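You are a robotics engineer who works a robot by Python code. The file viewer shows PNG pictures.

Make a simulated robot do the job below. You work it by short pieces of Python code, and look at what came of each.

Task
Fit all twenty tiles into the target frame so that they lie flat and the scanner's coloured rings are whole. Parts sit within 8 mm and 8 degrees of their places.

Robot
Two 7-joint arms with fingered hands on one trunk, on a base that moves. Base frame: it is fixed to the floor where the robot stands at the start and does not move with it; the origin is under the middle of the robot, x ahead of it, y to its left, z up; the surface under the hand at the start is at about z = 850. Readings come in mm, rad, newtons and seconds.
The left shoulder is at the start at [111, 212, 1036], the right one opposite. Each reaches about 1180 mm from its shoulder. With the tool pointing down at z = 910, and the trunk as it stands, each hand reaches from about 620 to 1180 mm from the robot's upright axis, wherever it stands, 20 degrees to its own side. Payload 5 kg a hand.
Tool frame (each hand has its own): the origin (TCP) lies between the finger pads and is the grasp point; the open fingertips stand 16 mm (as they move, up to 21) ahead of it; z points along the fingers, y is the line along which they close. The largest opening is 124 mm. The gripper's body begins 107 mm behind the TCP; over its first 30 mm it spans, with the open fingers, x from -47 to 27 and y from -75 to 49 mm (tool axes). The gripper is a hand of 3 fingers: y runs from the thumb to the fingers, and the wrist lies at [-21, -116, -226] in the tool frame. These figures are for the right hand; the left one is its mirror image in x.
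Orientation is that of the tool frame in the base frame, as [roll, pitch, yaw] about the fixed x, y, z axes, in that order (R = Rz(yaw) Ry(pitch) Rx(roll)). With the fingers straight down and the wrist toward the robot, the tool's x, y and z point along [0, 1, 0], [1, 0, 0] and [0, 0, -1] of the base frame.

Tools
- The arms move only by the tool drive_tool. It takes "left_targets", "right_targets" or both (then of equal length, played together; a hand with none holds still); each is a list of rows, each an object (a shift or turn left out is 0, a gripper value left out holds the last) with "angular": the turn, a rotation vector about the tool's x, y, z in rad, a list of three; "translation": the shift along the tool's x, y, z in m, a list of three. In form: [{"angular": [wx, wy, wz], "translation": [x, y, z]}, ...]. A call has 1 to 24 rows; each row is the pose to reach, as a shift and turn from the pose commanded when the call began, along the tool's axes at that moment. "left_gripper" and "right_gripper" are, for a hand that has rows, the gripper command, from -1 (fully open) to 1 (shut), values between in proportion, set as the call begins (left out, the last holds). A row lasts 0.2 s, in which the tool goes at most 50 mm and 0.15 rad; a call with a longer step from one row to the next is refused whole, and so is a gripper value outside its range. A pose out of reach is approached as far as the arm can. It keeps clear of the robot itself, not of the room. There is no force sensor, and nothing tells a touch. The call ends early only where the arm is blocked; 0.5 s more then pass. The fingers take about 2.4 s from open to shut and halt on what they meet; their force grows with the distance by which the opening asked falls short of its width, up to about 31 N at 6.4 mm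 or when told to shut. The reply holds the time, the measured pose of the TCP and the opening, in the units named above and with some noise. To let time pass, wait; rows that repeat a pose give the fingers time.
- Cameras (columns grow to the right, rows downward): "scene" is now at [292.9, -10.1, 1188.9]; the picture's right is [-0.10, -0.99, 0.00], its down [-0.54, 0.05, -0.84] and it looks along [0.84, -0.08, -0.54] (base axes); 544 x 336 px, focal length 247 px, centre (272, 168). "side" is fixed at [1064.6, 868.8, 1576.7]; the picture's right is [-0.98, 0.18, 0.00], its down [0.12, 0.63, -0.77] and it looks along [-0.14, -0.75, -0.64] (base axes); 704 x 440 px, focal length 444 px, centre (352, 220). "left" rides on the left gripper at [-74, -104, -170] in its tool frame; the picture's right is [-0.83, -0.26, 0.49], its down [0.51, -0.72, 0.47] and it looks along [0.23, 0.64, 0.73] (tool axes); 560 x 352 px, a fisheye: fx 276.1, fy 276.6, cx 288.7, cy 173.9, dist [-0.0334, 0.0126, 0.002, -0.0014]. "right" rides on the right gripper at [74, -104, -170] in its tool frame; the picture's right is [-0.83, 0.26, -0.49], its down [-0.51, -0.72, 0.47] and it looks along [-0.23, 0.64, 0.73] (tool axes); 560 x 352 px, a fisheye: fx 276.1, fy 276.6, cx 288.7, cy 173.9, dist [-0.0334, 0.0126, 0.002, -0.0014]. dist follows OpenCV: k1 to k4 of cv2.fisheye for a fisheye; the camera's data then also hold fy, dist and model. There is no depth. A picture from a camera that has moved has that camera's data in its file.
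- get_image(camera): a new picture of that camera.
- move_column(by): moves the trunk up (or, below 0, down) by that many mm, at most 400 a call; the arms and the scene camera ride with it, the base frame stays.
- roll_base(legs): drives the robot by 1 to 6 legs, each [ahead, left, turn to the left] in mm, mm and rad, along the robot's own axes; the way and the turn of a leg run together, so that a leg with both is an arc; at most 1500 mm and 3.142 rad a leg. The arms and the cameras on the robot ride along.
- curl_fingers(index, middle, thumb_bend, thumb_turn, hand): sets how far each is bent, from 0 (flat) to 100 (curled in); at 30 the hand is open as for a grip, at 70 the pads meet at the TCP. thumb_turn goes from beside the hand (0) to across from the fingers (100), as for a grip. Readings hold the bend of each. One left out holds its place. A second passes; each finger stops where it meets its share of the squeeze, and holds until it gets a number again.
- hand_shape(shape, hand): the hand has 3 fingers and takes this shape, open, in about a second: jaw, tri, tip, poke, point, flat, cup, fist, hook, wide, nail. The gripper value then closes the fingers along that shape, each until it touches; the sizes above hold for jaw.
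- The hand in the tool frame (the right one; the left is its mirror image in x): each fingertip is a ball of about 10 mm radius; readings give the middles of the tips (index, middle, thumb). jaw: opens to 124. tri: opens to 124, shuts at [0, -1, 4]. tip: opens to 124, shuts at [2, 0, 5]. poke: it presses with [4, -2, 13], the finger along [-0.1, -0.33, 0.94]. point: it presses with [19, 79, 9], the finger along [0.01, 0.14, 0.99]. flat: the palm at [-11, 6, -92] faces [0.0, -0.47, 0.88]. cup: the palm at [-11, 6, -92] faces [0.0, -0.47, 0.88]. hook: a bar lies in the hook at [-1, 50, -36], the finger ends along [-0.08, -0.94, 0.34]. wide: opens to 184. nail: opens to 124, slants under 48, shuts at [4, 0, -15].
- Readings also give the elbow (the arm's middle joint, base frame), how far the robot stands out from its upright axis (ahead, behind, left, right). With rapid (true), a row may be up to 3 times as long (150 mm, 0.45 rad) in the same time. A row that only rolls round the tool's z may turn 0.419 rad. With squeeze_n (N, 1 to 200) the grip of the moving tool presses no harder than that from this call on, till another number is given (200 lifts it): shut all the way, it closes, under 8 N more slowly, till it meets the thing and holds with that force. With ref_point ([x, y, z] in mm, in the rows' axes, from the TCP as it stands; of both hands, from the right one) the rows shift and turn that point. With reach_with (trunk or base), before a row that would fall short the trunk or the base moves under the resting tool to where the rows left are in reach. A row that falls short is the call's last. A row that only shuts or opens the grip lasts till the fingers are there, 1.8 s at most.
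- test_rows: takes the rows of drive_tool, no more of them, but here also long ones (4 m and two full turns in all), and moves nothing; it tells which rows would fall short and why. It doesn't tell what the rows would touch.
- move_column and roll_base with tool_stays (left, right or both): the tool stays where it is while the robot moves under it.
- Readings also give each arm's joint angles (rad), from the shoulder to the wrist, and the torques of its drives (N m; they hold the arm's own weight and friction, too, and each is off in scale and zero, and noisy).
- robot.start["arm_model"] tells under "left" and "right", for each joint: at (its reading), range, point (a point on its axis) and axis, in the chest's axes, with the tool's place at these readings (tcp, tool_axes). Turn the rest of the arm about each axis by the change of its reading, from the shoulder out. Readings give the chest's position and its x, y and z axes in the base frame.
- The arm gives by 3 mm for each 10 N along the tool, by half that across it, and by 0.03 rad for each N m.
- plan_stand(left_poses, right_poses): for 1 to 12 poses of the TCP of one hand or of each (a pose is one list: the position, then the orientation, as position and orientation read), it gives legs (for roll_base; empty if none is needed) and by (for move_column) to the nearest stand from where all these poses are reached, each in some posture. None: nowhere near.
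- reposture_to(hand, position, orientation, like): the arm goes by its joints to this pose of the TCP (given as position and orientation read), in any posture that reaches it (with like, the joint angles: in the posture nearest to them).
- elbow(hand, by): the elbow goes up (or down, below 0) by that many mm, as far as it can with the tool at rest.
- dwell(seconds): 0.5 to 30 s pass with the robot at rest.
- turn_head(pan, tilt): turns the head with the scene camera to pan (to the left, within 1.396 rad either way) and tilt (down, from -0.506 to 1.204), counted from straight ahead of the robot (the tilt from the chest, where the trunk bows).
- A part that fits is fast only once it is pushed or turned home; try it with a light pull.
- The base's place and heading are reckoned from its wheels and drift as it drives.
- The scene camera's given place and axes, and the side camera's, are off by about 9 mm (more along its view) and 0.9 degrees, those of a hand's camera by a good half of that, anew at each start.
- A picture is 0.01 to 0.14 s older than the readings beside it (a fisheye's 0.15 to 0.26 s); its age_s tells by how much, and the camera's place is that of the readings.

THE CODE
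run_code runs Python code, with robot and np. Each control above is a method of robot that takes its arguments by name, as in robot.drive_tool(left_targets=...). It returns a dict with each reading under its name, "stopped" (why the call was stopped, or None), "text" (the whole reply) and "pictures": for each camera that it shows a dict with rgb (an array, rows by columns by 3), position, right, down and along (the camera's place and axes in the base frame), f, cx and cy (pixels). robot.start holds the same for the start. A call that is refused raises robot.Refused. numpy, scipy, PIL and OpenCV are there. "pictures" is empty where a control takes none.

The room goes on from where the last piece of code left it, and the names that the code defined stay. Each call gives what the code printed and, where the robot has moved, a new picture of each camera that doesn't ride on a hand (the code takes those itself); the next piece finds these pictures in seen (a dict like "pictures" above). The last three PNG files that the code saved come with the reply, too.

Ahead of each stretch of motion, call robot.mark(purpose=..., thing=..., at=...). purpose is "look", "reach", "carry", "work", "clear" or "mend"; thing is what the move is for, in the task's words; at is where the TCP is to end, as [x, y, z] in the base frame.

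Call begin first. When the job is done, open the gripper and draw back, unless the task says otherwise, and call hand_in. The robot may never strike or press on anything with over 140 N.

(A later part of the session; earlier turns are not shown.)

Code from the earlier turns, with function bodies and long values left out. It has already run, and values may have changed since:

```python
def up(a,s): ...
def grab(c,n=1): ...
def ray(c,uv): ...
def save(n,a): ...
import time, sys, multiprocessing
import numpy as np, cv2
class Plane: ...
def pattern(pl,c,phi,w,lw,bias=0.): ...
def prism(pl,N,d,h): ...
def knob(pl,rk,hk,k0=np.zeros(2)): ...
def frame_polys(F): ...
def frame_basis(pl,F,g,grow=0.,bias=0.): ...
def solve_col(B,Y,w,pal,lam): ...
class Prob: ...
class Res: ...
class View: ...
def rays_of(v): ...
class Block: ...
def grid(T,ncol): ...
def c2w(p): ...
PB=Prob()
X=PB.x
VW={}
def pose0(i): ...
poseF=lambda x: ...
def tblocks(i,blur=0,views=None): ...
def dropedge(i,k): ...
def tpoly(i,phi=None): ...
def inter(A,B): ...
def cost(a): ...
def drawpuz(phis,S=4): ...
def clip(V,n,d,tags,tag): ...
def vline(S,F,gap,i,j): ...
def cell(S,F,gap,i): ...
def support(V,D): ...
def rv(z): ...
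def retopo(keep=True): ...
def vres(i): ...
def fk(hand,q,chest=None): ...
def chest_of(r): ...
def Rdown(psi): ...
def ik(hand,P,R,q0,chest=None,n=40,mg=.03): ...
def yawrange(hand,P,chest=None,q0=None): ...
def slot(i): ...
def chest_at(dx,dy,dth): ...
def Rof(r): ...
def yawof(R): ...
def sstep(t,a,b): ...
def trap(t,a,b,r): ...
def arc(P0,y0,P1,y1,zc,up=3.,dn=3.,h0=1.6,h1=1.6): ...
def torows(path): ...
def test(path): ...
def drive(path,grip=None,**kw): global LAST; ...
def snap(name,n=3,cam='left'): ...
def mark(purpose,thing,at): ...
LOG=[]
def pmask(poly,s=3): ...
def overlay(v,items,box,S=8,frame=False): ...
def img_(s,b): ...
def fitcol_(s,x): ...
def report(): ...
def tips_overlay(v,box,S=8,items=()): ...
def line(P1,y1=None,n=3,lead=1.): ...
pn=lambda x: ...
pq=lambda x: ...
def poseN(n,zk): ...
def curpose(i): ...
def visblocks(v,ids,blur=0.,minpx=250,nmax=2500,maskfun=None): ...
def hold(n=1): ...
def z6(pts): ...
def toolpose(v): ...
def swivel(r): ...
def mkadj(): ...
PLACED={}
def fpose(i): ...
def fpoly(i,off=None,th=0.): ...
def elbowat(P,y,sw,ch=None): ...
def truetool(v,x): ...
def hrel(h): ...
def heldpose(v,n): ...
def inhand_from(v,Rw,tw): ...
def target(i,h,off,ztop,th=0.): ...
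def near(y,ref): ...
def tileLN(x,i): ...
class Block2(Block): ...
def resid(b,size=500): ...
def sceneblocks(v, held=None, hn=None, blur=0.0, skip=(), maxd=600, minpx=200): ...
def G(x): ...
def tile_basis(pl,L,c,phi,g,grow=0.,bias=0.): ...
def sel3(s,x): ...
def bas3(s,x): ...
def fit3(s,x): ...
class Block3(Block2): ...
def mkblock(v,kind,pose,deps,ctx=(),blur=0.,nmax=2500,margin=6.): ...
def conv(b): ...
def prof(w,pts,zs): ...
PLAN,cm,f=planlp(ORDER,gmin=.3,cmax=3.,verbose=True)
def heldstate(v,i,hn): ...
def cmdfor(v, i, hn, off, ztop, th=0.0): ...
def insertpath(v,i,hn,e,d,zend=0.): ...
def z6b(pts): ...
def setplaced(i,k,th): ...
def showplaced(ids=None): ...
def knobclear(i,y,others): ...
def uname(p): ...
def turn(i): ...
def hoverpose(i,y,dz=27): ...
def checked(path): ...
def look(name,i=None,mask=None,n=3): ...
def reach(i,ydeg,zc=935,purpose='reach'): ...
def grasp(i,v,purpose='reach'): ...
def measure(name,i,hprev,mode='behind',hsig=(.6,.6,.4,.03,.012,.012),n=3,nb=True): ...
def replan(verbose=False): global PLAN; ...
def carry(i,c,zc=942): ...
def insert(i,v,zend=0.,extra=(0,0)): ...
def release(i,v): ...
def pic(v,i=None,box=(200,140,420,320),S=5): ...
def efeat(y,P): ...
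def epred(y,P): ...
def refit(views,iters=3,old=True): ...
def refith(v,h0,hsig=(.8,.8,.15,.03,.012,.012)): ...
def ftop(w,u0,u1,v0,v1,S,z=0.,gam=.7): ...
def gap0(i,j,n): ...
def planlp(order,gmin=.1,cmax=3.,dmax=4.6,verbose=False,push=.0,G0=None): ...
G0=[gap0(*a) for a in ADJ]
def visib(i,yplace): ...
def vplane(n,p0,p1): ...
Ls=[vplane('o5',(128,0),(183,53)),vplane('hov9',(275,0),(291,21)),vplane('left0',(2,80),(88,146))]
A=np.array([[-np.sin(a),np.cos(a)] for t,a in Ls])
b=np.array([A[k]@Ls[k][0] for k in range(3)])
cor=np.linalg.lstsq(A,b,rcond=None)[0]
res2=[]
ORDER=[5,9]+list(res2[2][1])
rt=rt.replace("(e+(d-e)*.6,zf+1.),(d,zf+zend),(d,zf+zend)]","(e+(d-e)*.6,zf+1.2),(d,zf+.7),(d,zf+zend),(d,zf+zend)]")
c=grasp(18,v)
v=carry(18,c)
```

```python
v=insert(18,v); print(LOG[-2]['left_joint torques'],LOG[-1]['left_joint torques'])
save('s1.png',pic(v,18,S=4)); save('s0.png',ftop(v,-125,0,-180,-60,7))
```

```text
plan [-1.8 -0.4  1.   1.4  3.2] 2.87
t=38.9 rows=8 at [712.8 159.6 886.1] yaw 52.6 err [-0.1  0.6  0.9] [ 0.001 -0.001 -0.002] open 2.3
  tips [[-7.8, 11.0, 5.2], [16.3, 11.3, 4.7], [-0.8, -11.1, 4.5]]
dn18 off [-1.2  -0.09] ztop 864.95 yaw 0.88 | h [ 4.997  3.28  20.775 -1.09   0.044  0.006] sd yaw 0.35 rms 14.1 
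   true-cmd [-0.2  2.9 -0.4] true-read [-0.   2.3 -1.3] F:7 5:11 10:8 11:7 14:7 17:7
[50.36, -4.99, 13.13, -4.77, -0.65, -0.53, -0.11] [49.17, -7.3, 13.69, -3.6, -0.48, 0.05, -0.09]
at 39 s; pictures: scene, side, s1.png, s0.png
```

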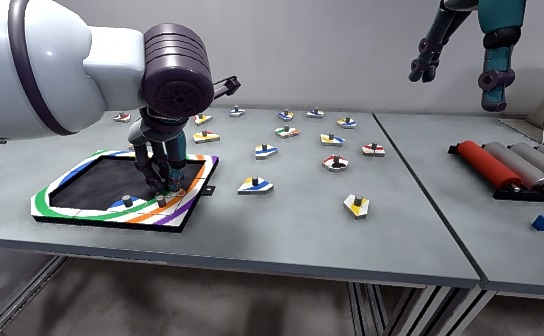

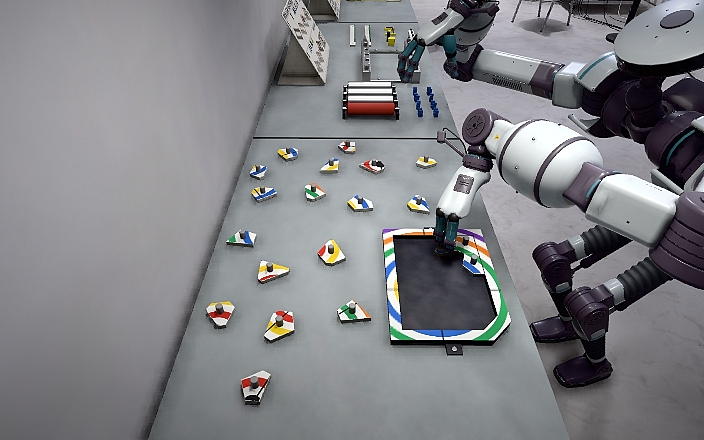

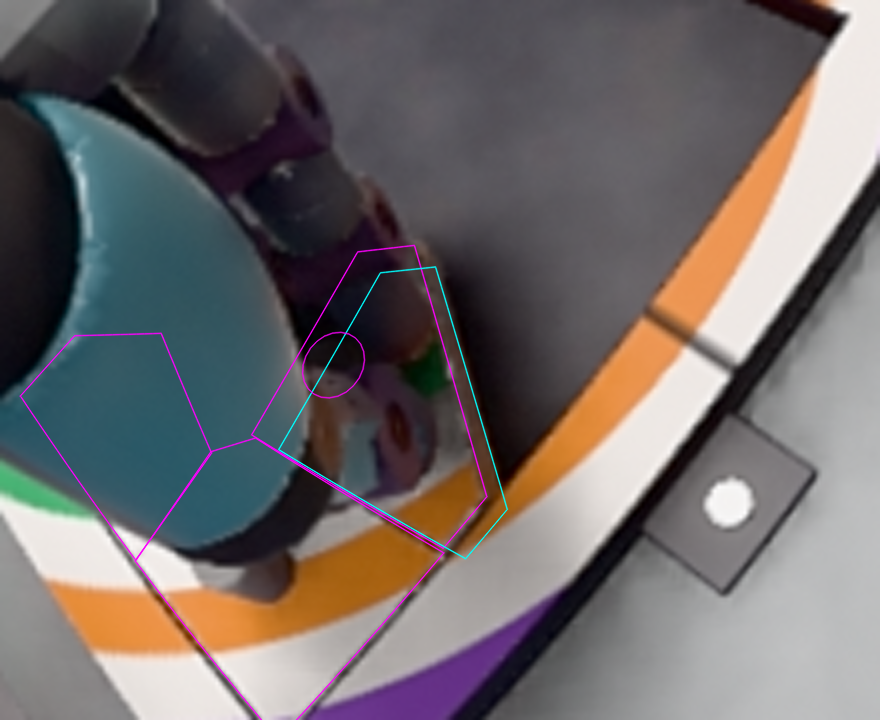

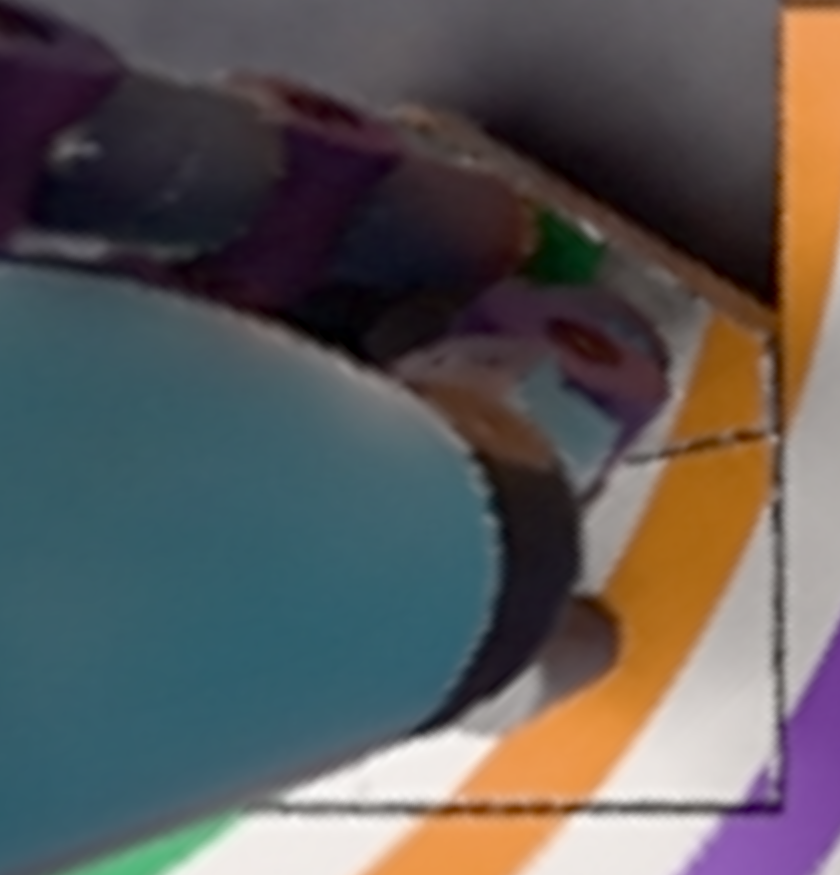

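```python
w=release(18,v)
v=reach(10,-22)
c=grasp(10,v)
v=carry(10,c); showplaced()
save('s1.png',pic(v,10,S=4)); save('s2.png',np.vstack([resid(c.hb,250),resid(v.hb,250)]))
```

```text
t=40.4 rows=1 at [712.8 159.6 886.1] yaw 52.6 err [ 0.5  1.9 -0.1] [ 0.    -0.    -0.002] open 20.8
rel18 true-cmd [-0.3  1.9 -0.5] true-read [-0.7 -0.  -0.3] rms F:7 2:8 5:12 10:8 11:7 14:7 17:8 18:22 elbow [480.9, 496.7, 1147.8]
5:(-0.8,-0.7,0.4) 9:(-0.7,-1.7,-0.4) 18:(-0.5,-0.5,-0.4)
t=43.5 rows=14 at [957.9 306.3 906.6] yaw -22.0 err [-0.1  2.2  0.1] [-0.    -0.004 -0.003] open 20.1
hov10 true-cmd [ 0.3  0.9 -1.8] true-read [ 0.3 -1.3 -1.9] rms F:9 1:8 3:7 4:8 10:15 11:7 12:7 14:7 elbow [452.9, 547.9, 1083.2]
t=44.8 rows=5 at [957.9 307.  881.4] yaw -22.0 err [-1.4 -1.3 -0.4] [-0.004 -0.001  0.   ] open 20.1
pre10 true-cmd [-0.6 -1.1 -0.8] true-read [ 0.8  0.2 -0.5] rms F:9 1:8 3:7 4:9 10:14 11:7 14:7 elbow [449.5, 546.2, 1077.3]
  knob in tool [ 6.   1.5 21.9]
t=46.1 rows=1 at [957.9 307.  881.4] yaw -22.0 err [-1.6 -1.2  0.1] [-0.002 -0.002  0.   ] open 4.0
  tips [[-8.2, 8.7, 4.4], [16.0, 11.9, 5.3], [-1.3, -12.1, 2.5]]
  in hand [ 5.623 -1.043 21.805 -0.695  0.006 -0.001] sd [0.09  0.102 0.098 0.005 0.007 0.008] turned 0.9 rms 19.6
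  plan [-2.  -0.5  3.6  1.6  3.2] least clearance to come 2.41
t=49.0 rows=12 at [750.8 141.3 905.1] yaw 29.0 err [ 0.9 -0.6  0.2] [-0.001 -0.001 -0.   ] open 1.8
  tips [[-8.5, 7.0, 3.9], [15.8, 10.7, 4.6], [0.7, -12.1, 3.3]] elbow [463.9, 510.2, 1153.2]
ov10 off [4.63 1.08] ztop 883.39 yaw 6.4 | h [ 6.44  -0.052 21.784 -0.584 -0.002 -0.003] sd yaw 0.44 rms 37.0 
   true-cmd [0.3 0.3 0.1] true-read [-0.6  0.9 -0.1] F:7 5:9 9:7 11:7 12:8 14:7 17:8 18:10
Traceback (most recent call last):
  File "code56", line 5, in <module>
    v=carry(10,c); showplaced()
RuntimeError: held tile unclear
at 49 s; pictures: scene, side
```

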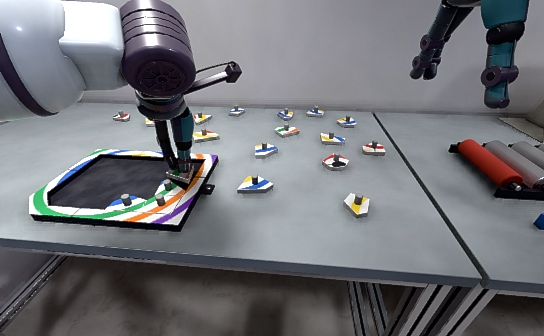

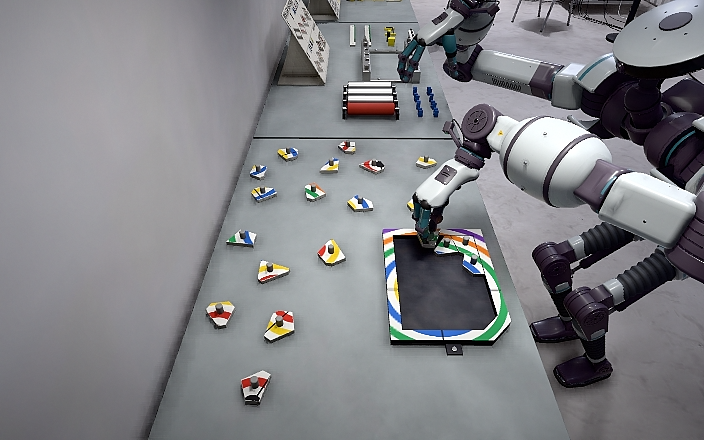

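```python
v=VW['ov10']; c=VW['cl10']
save('s1.png',np.hstack([pic(c,10,(240,170,380,300),6),pic(v,10,(240,170,380,300),6)]))
sd=grab('side',2); sc=grab('scene',2)
save('s2.png',np.hstack([up(sd['rgb'][195:275,395:475],9),up(sc['rgb'][130:210,140:220],9)]))
```

```text
at 49 s; pictures: s1.png, s2.png
```

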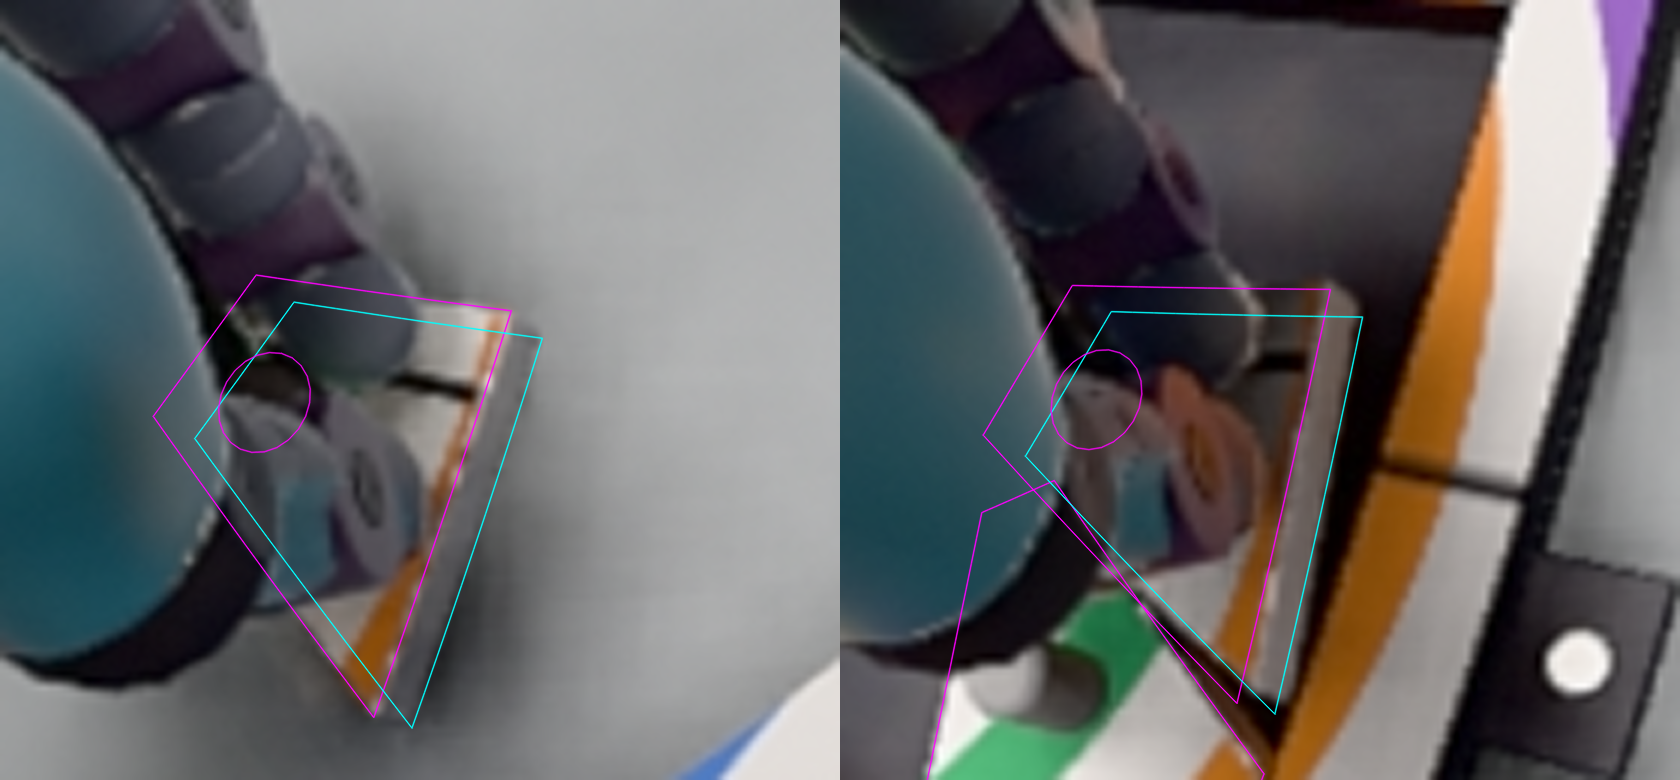

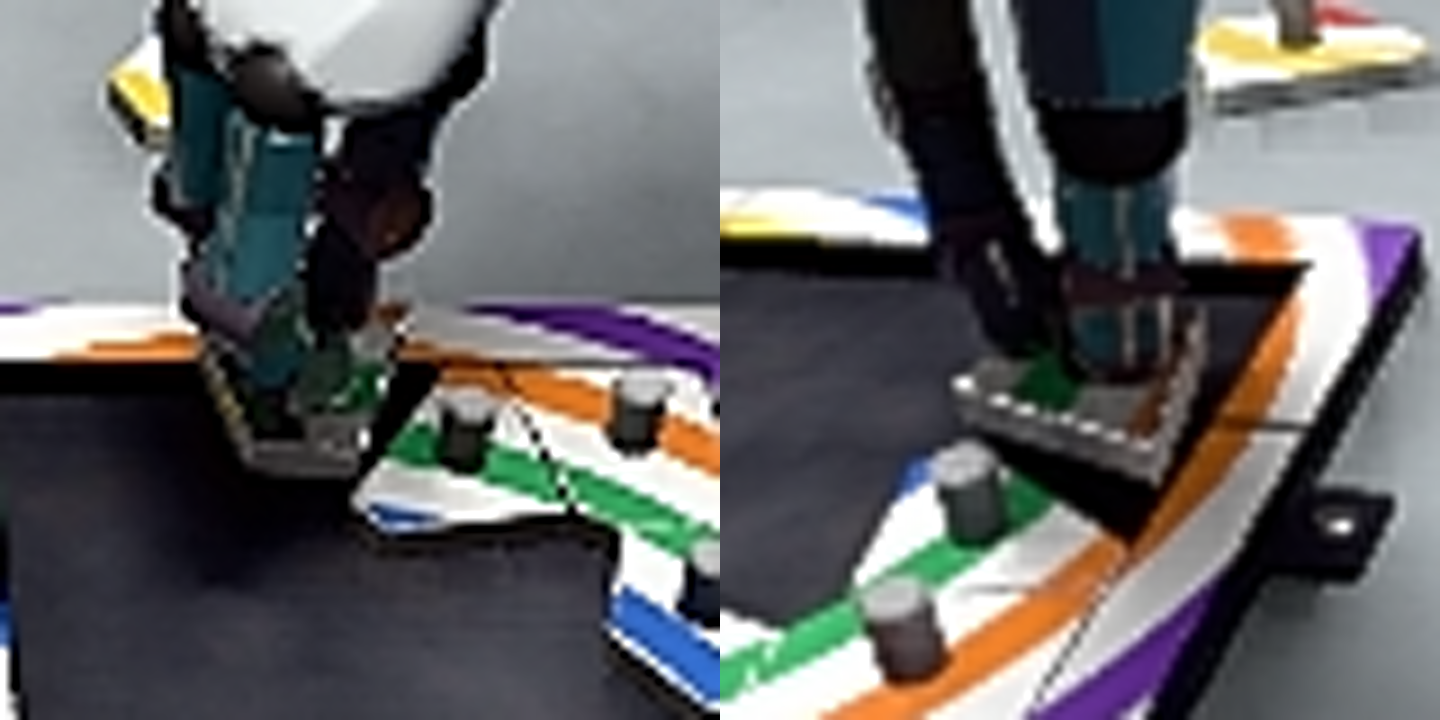

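```python
def cost(b): b.select(X); b.fitcol(X); return float(np.mean(-np.log(b.w)))
def fitheld(v,i,hn,h0,hsig,ctx,starts=(0,)):
    best=None
    for dy in starts:
        PB.add(hn,h0+[0,0,0,dy,0,0],[.05,.05,.05,.001,.001,.001],hsig,h0)
        for bl in (2.5,1.2,0):
            hb=mkblock(v,i,heldpose(v,hn),[hn],ctx,bl,4000,4.); PB.solve([hb],[hn],5)
        c_=cost(hb)
        if best is None or c_<best[0]-.004: best=(c_,X[hn].copy())
    X[hn][:]=best[1]; PB.solve([hb],[hn],1); hb.cost=cost(hb); return hb
rt=rt.replace("""    for bl in (1.5,0):
        hb=mkblock(v,i,heldpose(v,hn),[hn],[('F',poseF,mode)]+[(j,curpose(j),mode) for j in PLACED if j!=i],bl,4000,4.); PB.solve([hb],[hn],5)
""","""    h0=X[hprev].copy(); h0[4:]=0 if mode=='level' else h0[4:]*.5
    hb=fitheld(v,i,hn,h0,[1.2,1.2,.3,.15,.02,.02] if mode=='behind' else [1,1,.6,.05,.012,.012],[('F',poseF,mode)]+[(j,curpose(j),mode) for j in PLACED if j!=i],(0,.12,-.12) if mode=='behind' else (0,))
    for b in sb: b.select(X) and b.fitcol(X)
""")
exec(rt)
def remeasure(v,i,h0,starts=(0,.12,-.12,.24,-.24),mode='behind',hsig=[1.2,1.2,.3,.15,.02,.02]):
    v.hb=fitheld(v,i,v.hn,h0,hsig,[('F',poseF,mode)]+[(j,curpose(j),mode) for j in PLACED if j!=i],starts); o,z,a=heldstate(v,i,v.hn); print(o,z,np.degrees(a),X[v.hn],v.hb.rms,v.hb.cost)
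remeasure(v,10,X[c.hn].copy()); showplaced()
save('s1.png',pic(v,10,(240,170,380,300),6)); save('s2.png',resid(v.hb,300))
```

```text
[5.184 1.568] 883.3591875987184 10.415895285570063 [ 6.461  0.68  21.821 -0.514  0.011  0.002] 29.064954214856446 1.5941703032972685
5:(-0.9,-0.7,0.3) 9:(-1.2,-1.9,-0.0) 18:(-0.2,-1.1,-1.0)
at 49 s; pictures: s1.png, s2.png
```

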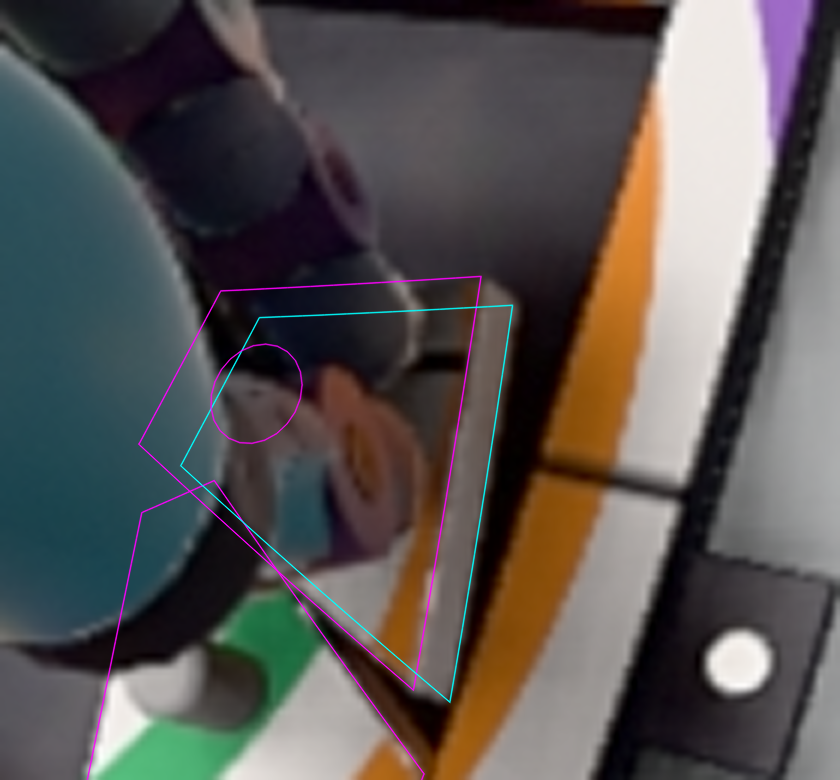

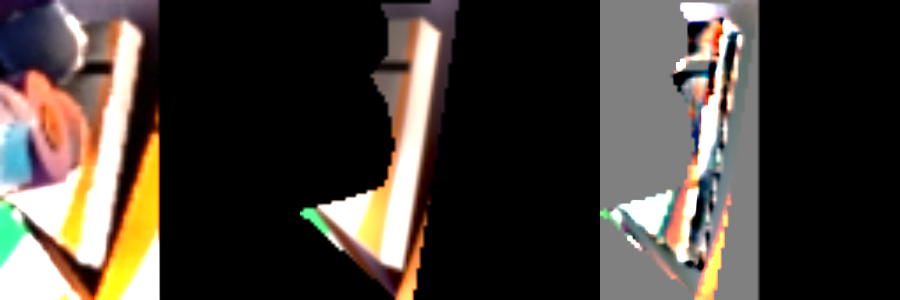

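```python
def align(i,v):
    replan(); e=PLAN[i][2:4]; o,z,a=heldstate(v,i,v.hn); zf=X['zf'][0]; n=max(2,int(abs(a)/.09)+1)
    path=[cmdfor(v,i,v.hn,o+(e-o)*s_,z+(zf+15.5-z)*s_,a*(1-s_)) for s_ in sstep(np.arange(1,n+1.),0,n)]; path+=[path[-1]]
    mark('carry',f'line tile {i} up over its place',path[-1][0]); r=drive(path); print('  tips',r['left_fingertips'],'plan',PLAN[i].round(1))
    return measure(f'al{i}',i,v.hn)
rt=rt.replace("pts=[(o+(e-o)*.9,z-1.5),(e,zf+13.5),","pts=([(o+(e-o)*.9,z-1.5)] if z>zf+16.5 else [])+[(e,zf+13.5),"); exec(rt)
v=align(10,v)
save('s1.png',pic(v,10,(240,170,380,300),5))
```

```text
t=50.2 rows=4 at [749.1 141.1 901.7] yaw 18.6 err [ 0.7 -1.  -0.2] [-0.002  0.001  0.001] open 3.6
  tips [[-8.5, 7.0, 3.9], [15.9, 11.9, 4.9], [-0.1, -10.9, 2.9]] plan [-1.  -0.5  4.6  1.6  3.2]
al10 off [5.1  1.28] ztop 879.46 yaw -0.54 | h [ 6.406  1.015 21.827 -0.521 -0.015  0.002] sd yaw 0.42 rms 28.0 
   true-cmd [ 0.4 -0.1 -0.4] true-read [-0.3  0.9 -0.2] F:7 5:10 9:8 11:7 12:8 14:7 17:7 18:11
at 50 s; pictures: scene, side, s1.png
```

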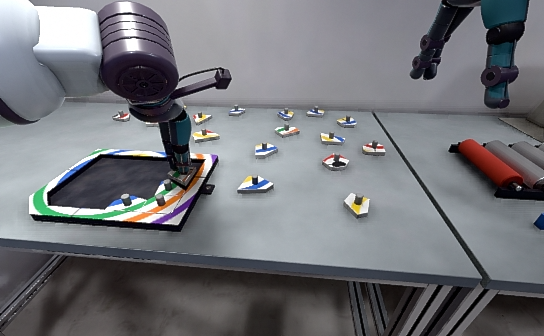

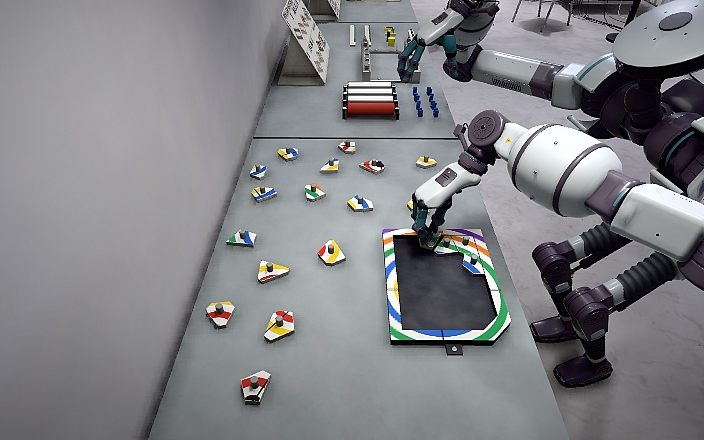

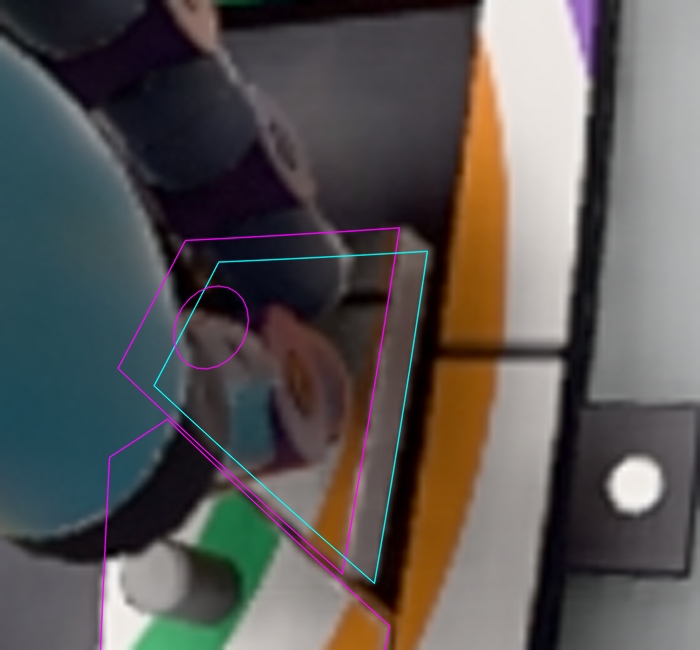

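```python
def ideal():
    global IDEAL
    sv_=dict(PLACED); PLACED.clear()
    try: IDEAL=planlp(ORDER,0.,3.6,dmax=4.6)[0]
    finally: PLACED.update(sv_)
    print({i:IDEAL[i][:2].round(1).tolist() for i in ORDER})
ideal()
rt=rt.replace("e,d=PLAN[i][2:4],PLAN[i][:2]+extra; d=d+(d-e)/max(np.linalg.norm(d-e),1.5)*.5;","e,d=PLAN[i][2:4],IDEAL[i][:2]+extra; d=d+(d-e)/max(np.linalg.norm(d-e),1.5)*.4;"); exec(rt)
v=insert(10,v); print(LOG[-2]['left_joint torques'],LOG[-1]['left_joint torques']); showplaced()
save('s0.png',ftop(v,-125,30,-180,-60,6))
```

```text
{5: [-0.5, -0.5], 9: [-0.7, -1.1], 18: [-1.6, 0.2], 10: [-3.3, -0.6], 12: [-0.2, -0.5], 7: [-1.6, -0.8], 4: [0.8, -1.9], 8: [-0.9, -2.2], 19: [-1.3, -1.8], 6: [-0.7, -2.1], 14: [-0.6, -3.0], 17: [-3.0, -1.8], 1: [-1.6, -2.6], 0: [-1.8, -2.1], 15: [-2.2, -1.5], 11: [0.8, -2.4], 16: [0.2, -3.7], 2: [-3.6, -1.2], 3: [0.7, -2.7], 13: [-1.4, -1.3]}
  plan [-0.7 -0.5  4.9  1.6  3.2] 1.76
t=51.7 rows=7 at [740.2 140.7 886.7] yaw 19.1 err [-0.9  1.1  0.5] [-0.001 -0.001 -0.001] open 1.1
  tips [[-8.3, 6.0, 3.9], [16.5, 10.8, 3.3], [0.0, -11.7, 3.5]]
dn10 off [-6.15  4.19] ztop 864.78 yaw 7.86 | h [10.931  0.738 21.81  -0.384 -0.    -0.005] sd yaw 0.41 rms 15.6 
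   true-cmd [ 0.6  1.  -0.1] true-read [ 1.5 -0.  -0.6] F:7 5:10 9:8 11:7 12:8 14:7 17:8 18:14
[48.93, -5.4, 13.19, -4.97, -0.82, 0.25, -0.17] [45.87, -5.68, 12.7, -3.38, -0.38, 0.05, -0.28]
5:(-1.0,-0.7,0.2) 9:(-1.2,-1.9,-0.1) 18:(-0.9,0.4,-1.2)
at 52 s; pictures: scene, side, s0.png
```

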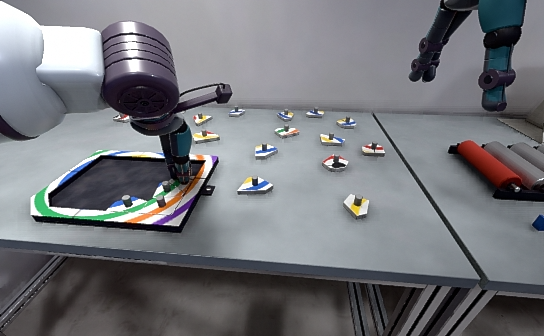

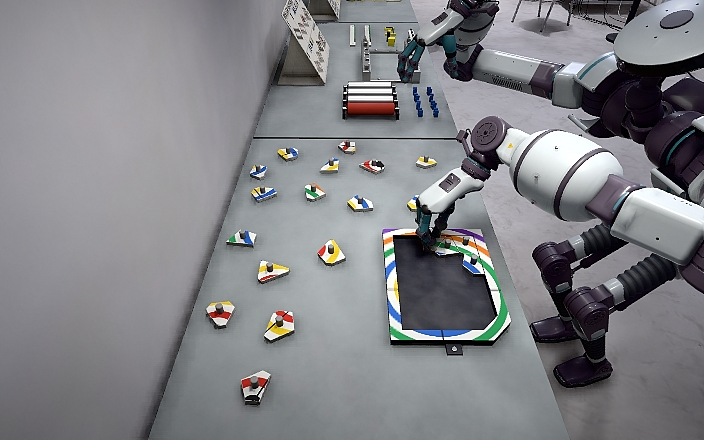

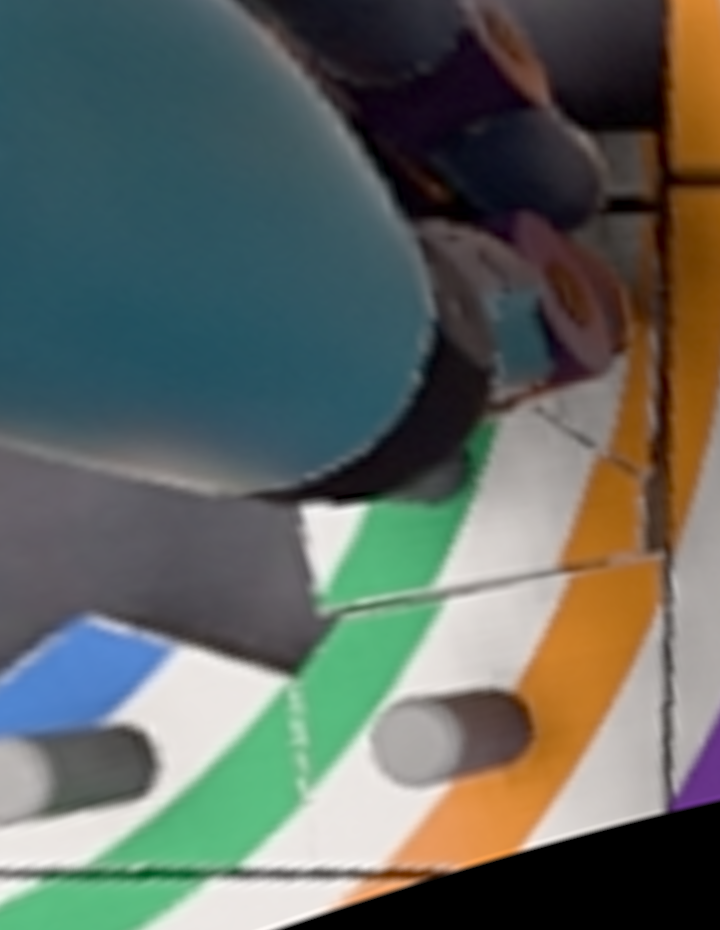

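```python
def fitheld(v,i,hn,h0,hsig,ctx,starts=(0,),blurs=(2.5,1.2,0)):
    best=None
    for dy in starts:
        for bls in ([blurs,(0,)] if dy==0 and len(blurs)>1 else [blurs]):
            PB.add(hn,h0+[0,0,0,dy,0,0],[.05,.05,.05,.001,.001,.001],hsig,h0)
            for bl in bls:
                hb=mkblock(v,i,heldpose(v,hn),[hn],ctx,bl,4000,4.); PB.solve([hb],[hn],5)
            c_=cost(hb)+.002*(((X[hn]-h0)/hsig)**2).sum()
            if best is None or c_<best[0]-.002: best=(c_,X[hn].copy())
    X[hn][:]=best[1]; PB.solve([hb],[hn],1); hb.cost=cost(hb); return hb
rt=rt.replace("else [1,1,.6,.05,.012,.012]","else [.6,.6,.5,.025,.01,.01]").replace("(0,.12,-.12) if mode=='behind' else (0,))","(0,.12,-.12) if mode=='behind' else (0,),(2.,1.,0) if mode=='behind' else (.8,0))").replace("v.hb.rms>30","v.hb.rms>36")
exec(rt)
h0=X['h_al10'].copy(); h0[4:]=0
v.hb=fitheld(v,10,v.hn,h0,np.array([.6,.6,.5,.025,.01,.01]),[('F',poseF,'level')]+[(j,curpose(j),'level') for j in PLACED],(0,),(.8,0)); print(heldstate(v,10,v.hn),X[v.hn],v.hb.cost)
save('s2.png',resid(v.hb,300))
w=release(10,v)
save('s0.png',ftop(w,-125,30,-180,-60,5))
```

```text
(array([-4.222,  0.58 ]), np.float64(864.5141647398683), np.float64(-0.008668006056757438)) [ 6.838  0.61  22.087 -0.53   0.003  0.006] 0.3994720639144391
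t=53.2 rows=1 at [740.2 140.7 886.7] yaw 19.1 err [-0.2 -0.1 -0.3] [-0.001  0.001 -0.001] open 20.1
rel10 true-cmd [-0.5  1.2 -1.2] true-read [-0.3  1.3 -0.9] rms F:7 2:9 3:7 5:10 9:8 10:18 11:7 12:8 14:7 17:7 18:19 elbow [452.1, 529.5, 1141.0]
5:(-1.0,-0.7,0.2) 9:(-1.2,-1.9,-0.1) 18:(-0.9,0.4,-1.2) 10:(-4.4,0.5,-0.7)
at 53 s; pictures: scene, side, s2.png, s0.png
```

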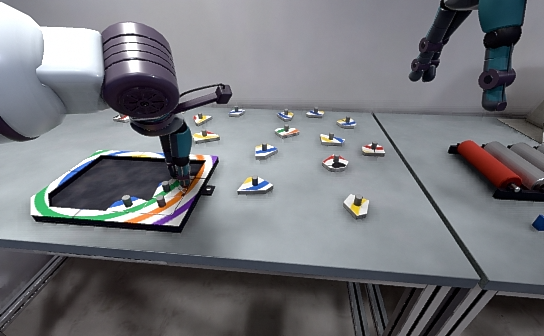

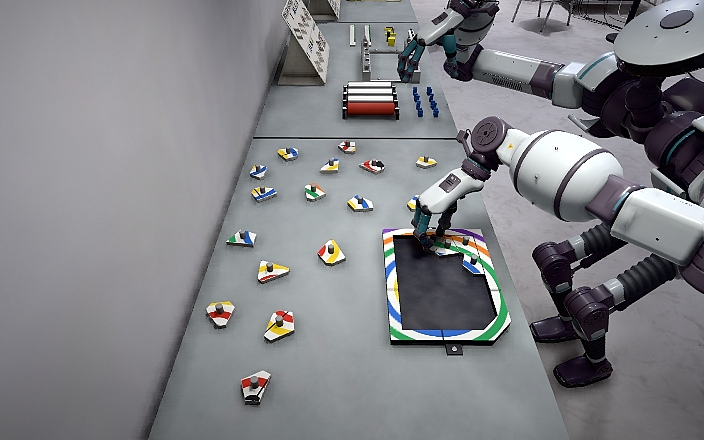

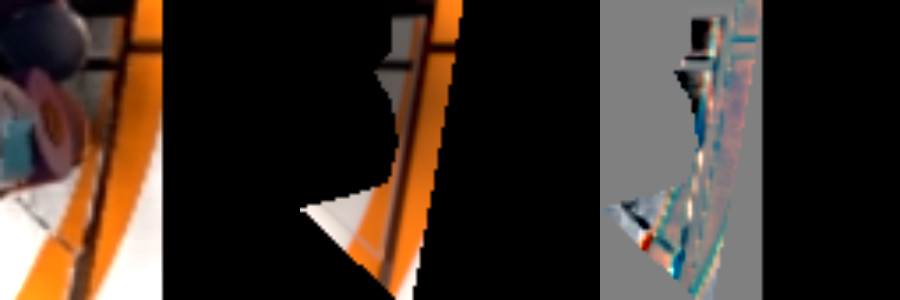

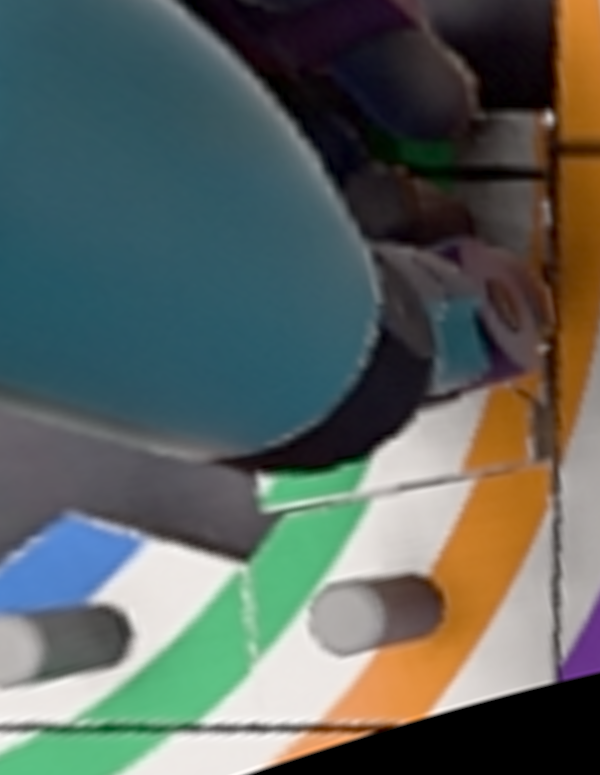

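```python
rt=rt.replace("r=drive(hold(1),grip=1,squeeze_n=10);","dk=R@np.r_[(kt-KT)[:2]*.8,0]; dk[2]=0; Pn=CMD['P']+(dk if np.linalg.norm(dk)>1 else 0); r=drive([(Pn,y),(Pn,y)],grip=1,squeeze_n=10);")
rt=rt.replace("np.array([.6,.6,.6,.002,.002,.002])); X[vn]","np.array([1,1,1,.002,.002,.002])); X[vn]")
rt=rt.replace("max(np.linalg.norm(d-e),1.5)*.4","max(np.linalg.norm(d-e),1.5)*.15"); exec(rt)
v=reach(12,-26)
c=grasp(12,v)
v=carry(12,c); showplaced()
save('s1.png',pic(v,12,S=4)); save('s2.png',np.vstack([resid(c.hb,250),resid(v.hb,250)]))
```

```text
t=56.3 rows=14 at [ 985.8 -113.4  907. ] yaw -26.0 err [-4.1  0.5  0.3] [0.004 0.002 0.002] open 20.0
hov12 true-cmd [-3.   0.9 -1.2] true-read [ 1.1  0.4 -1.5] rms 3:8 7:8 8:8 12:10 13:7 15:10 16:9 elbow [580.5, 276.3, 1107.4]
t=57.7 rows=5 at [ 989.2 -115.   880.8] yaw -26.0 err [-0.4  0.  -2.2] [0.003 0.    0.002] open 20.0
pre12 true-cmd [-1.3  0.2 -1.6] true-read [-1.   0.1  0.6] rms 3:8 7:8 8:8 12:11 13:7 15:10 16:8 elbow [583.7, 272.1, 1087.4]
  knob in tool [ 3.8 -0.4 20.6]
t=58.5 rows=2 at [ 987.8 -114.4  880.8] yaw -26.0 err [-1.3  0.4 -1.7] [0.003 0.    0.002] open 2.0
  tips [[-8.3, 10.9, 5.3], [15.1, 12.0, 5.2], [0.2, -13.7, 4.4]]
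  in hand [ 4.04   0.826 20.434 -0.713  0.016 -0.014] sd [0.065 0.088 0.098 0.004 0.006 0.006] turned -0.0 rms 13.9
  plan [-0.1 -0.4 -1.5  1.7  3.2] least clearance to come 2.9
t=61.4 rows=13 at [794.8 134.2 903.9] yaw 30.1 err [-0.1 -0.7 -2. ] [-0.005  0.006 -0.002] open 5.2
  tips [[-8.8, 9.7, 3.9], [14.6, 13.1, 4.7], [-0.2, -12.3, 2.9]] elbow [483.8, 488.9, 1159.3]
ov12 off [-1.17  1.2 ] ztop 881.5 yaw 2.03 | h [ 5.348  1.926 20.446 -0.679  0.018 -0.022] sd yaw 0.45 rms 20.8 
   true-cmd [-0.2 -0.2 -2. ] true-read [-0.1  0.5  0.1] F:10 3:7 5:10 6:10 9:7 10:11 11:7 14:7 17:8 18:12
5:(-1.1,-1.1,-0.1) 9:(-1.2,-2.1,-0.2) 18:(-1.2,1.7,-1.1) 10:(-4.6,0.1,-1.2)
at 61 s; pictures: scene, side, s1.png, s2.png
```

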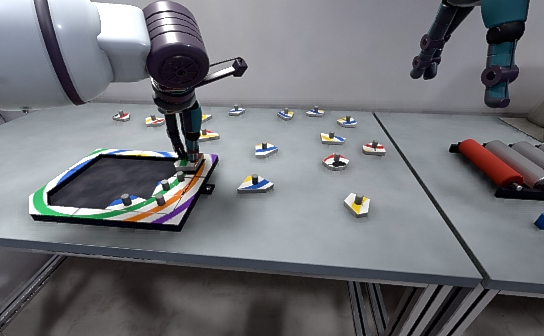

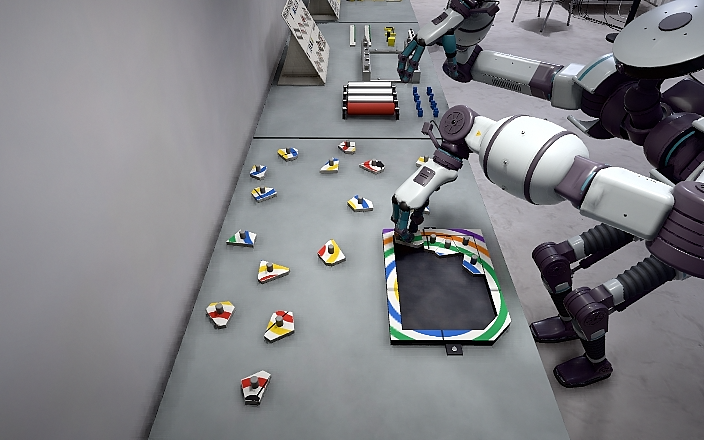

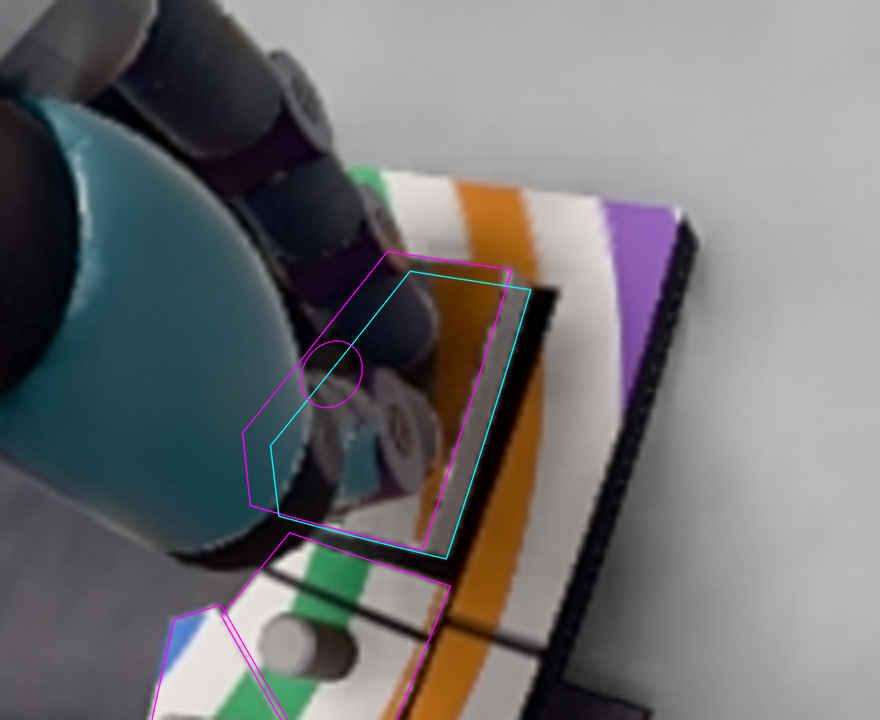

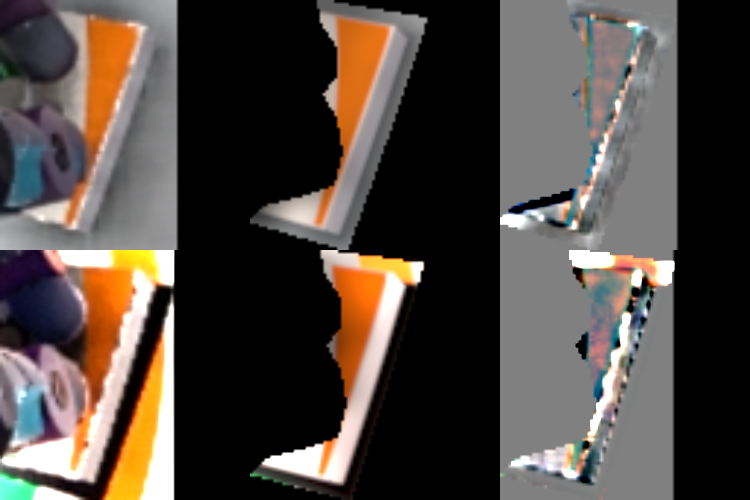

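```python
rt=rt.replace("r=drive([(Pn,y),(Pn,y)],grip=1","r=drive([(Pn,y)]*4,grip=1"); exec(rt)
v=insert(12,v); print(LOG[-2]['left_joint torques'],LOG[-1]['left_joint torques']); showplaced()
save('s0.png',ftop(v,-60,100,-195,-80,5))
```

```text
plan [-1.  -0.4 -1.5  1.7  3.2] 2.55
t=63.4 rows=8 at [795.3 132.2 886.9] yaw 28.1 err [-1.7  0.2  0.2] [0.005 0.004 0.002] open 5.9
  tips [[-8.8, 9.7, 3.9], [15.8, 11.8, 4.0], [-0.2, -12.3, 2.9]]
dn12 off [-0.53  0.97] ztop 864.82 yaw 1.31 | h [ 5.802  1.924 20.585 -0.656  0.01  -0.001] sd yaw 0.23 rms 14.1 
   true-cmd [-0.1  0.8 -1.5] true-read [ 1.7  0.6 -1.7] F:11 3:7 9:7 10:11 11:7 14:7 17:8 18:8
[54.82, -5.97, 14.27, -5.51, -0.73, -0.03, -0.35] [53.28, -5.38, 13.73, -3.09, -0.94, -0.09, -0.05]
5:(-1.1,-1.1,-0.1) 9:(-1.2,-2.1,-0.1) 18:(-1.7,2.7,-1.0) 10:(-4.6,0.1,-1.2)
at 63 s; pictures: scene, side, s0.png
```

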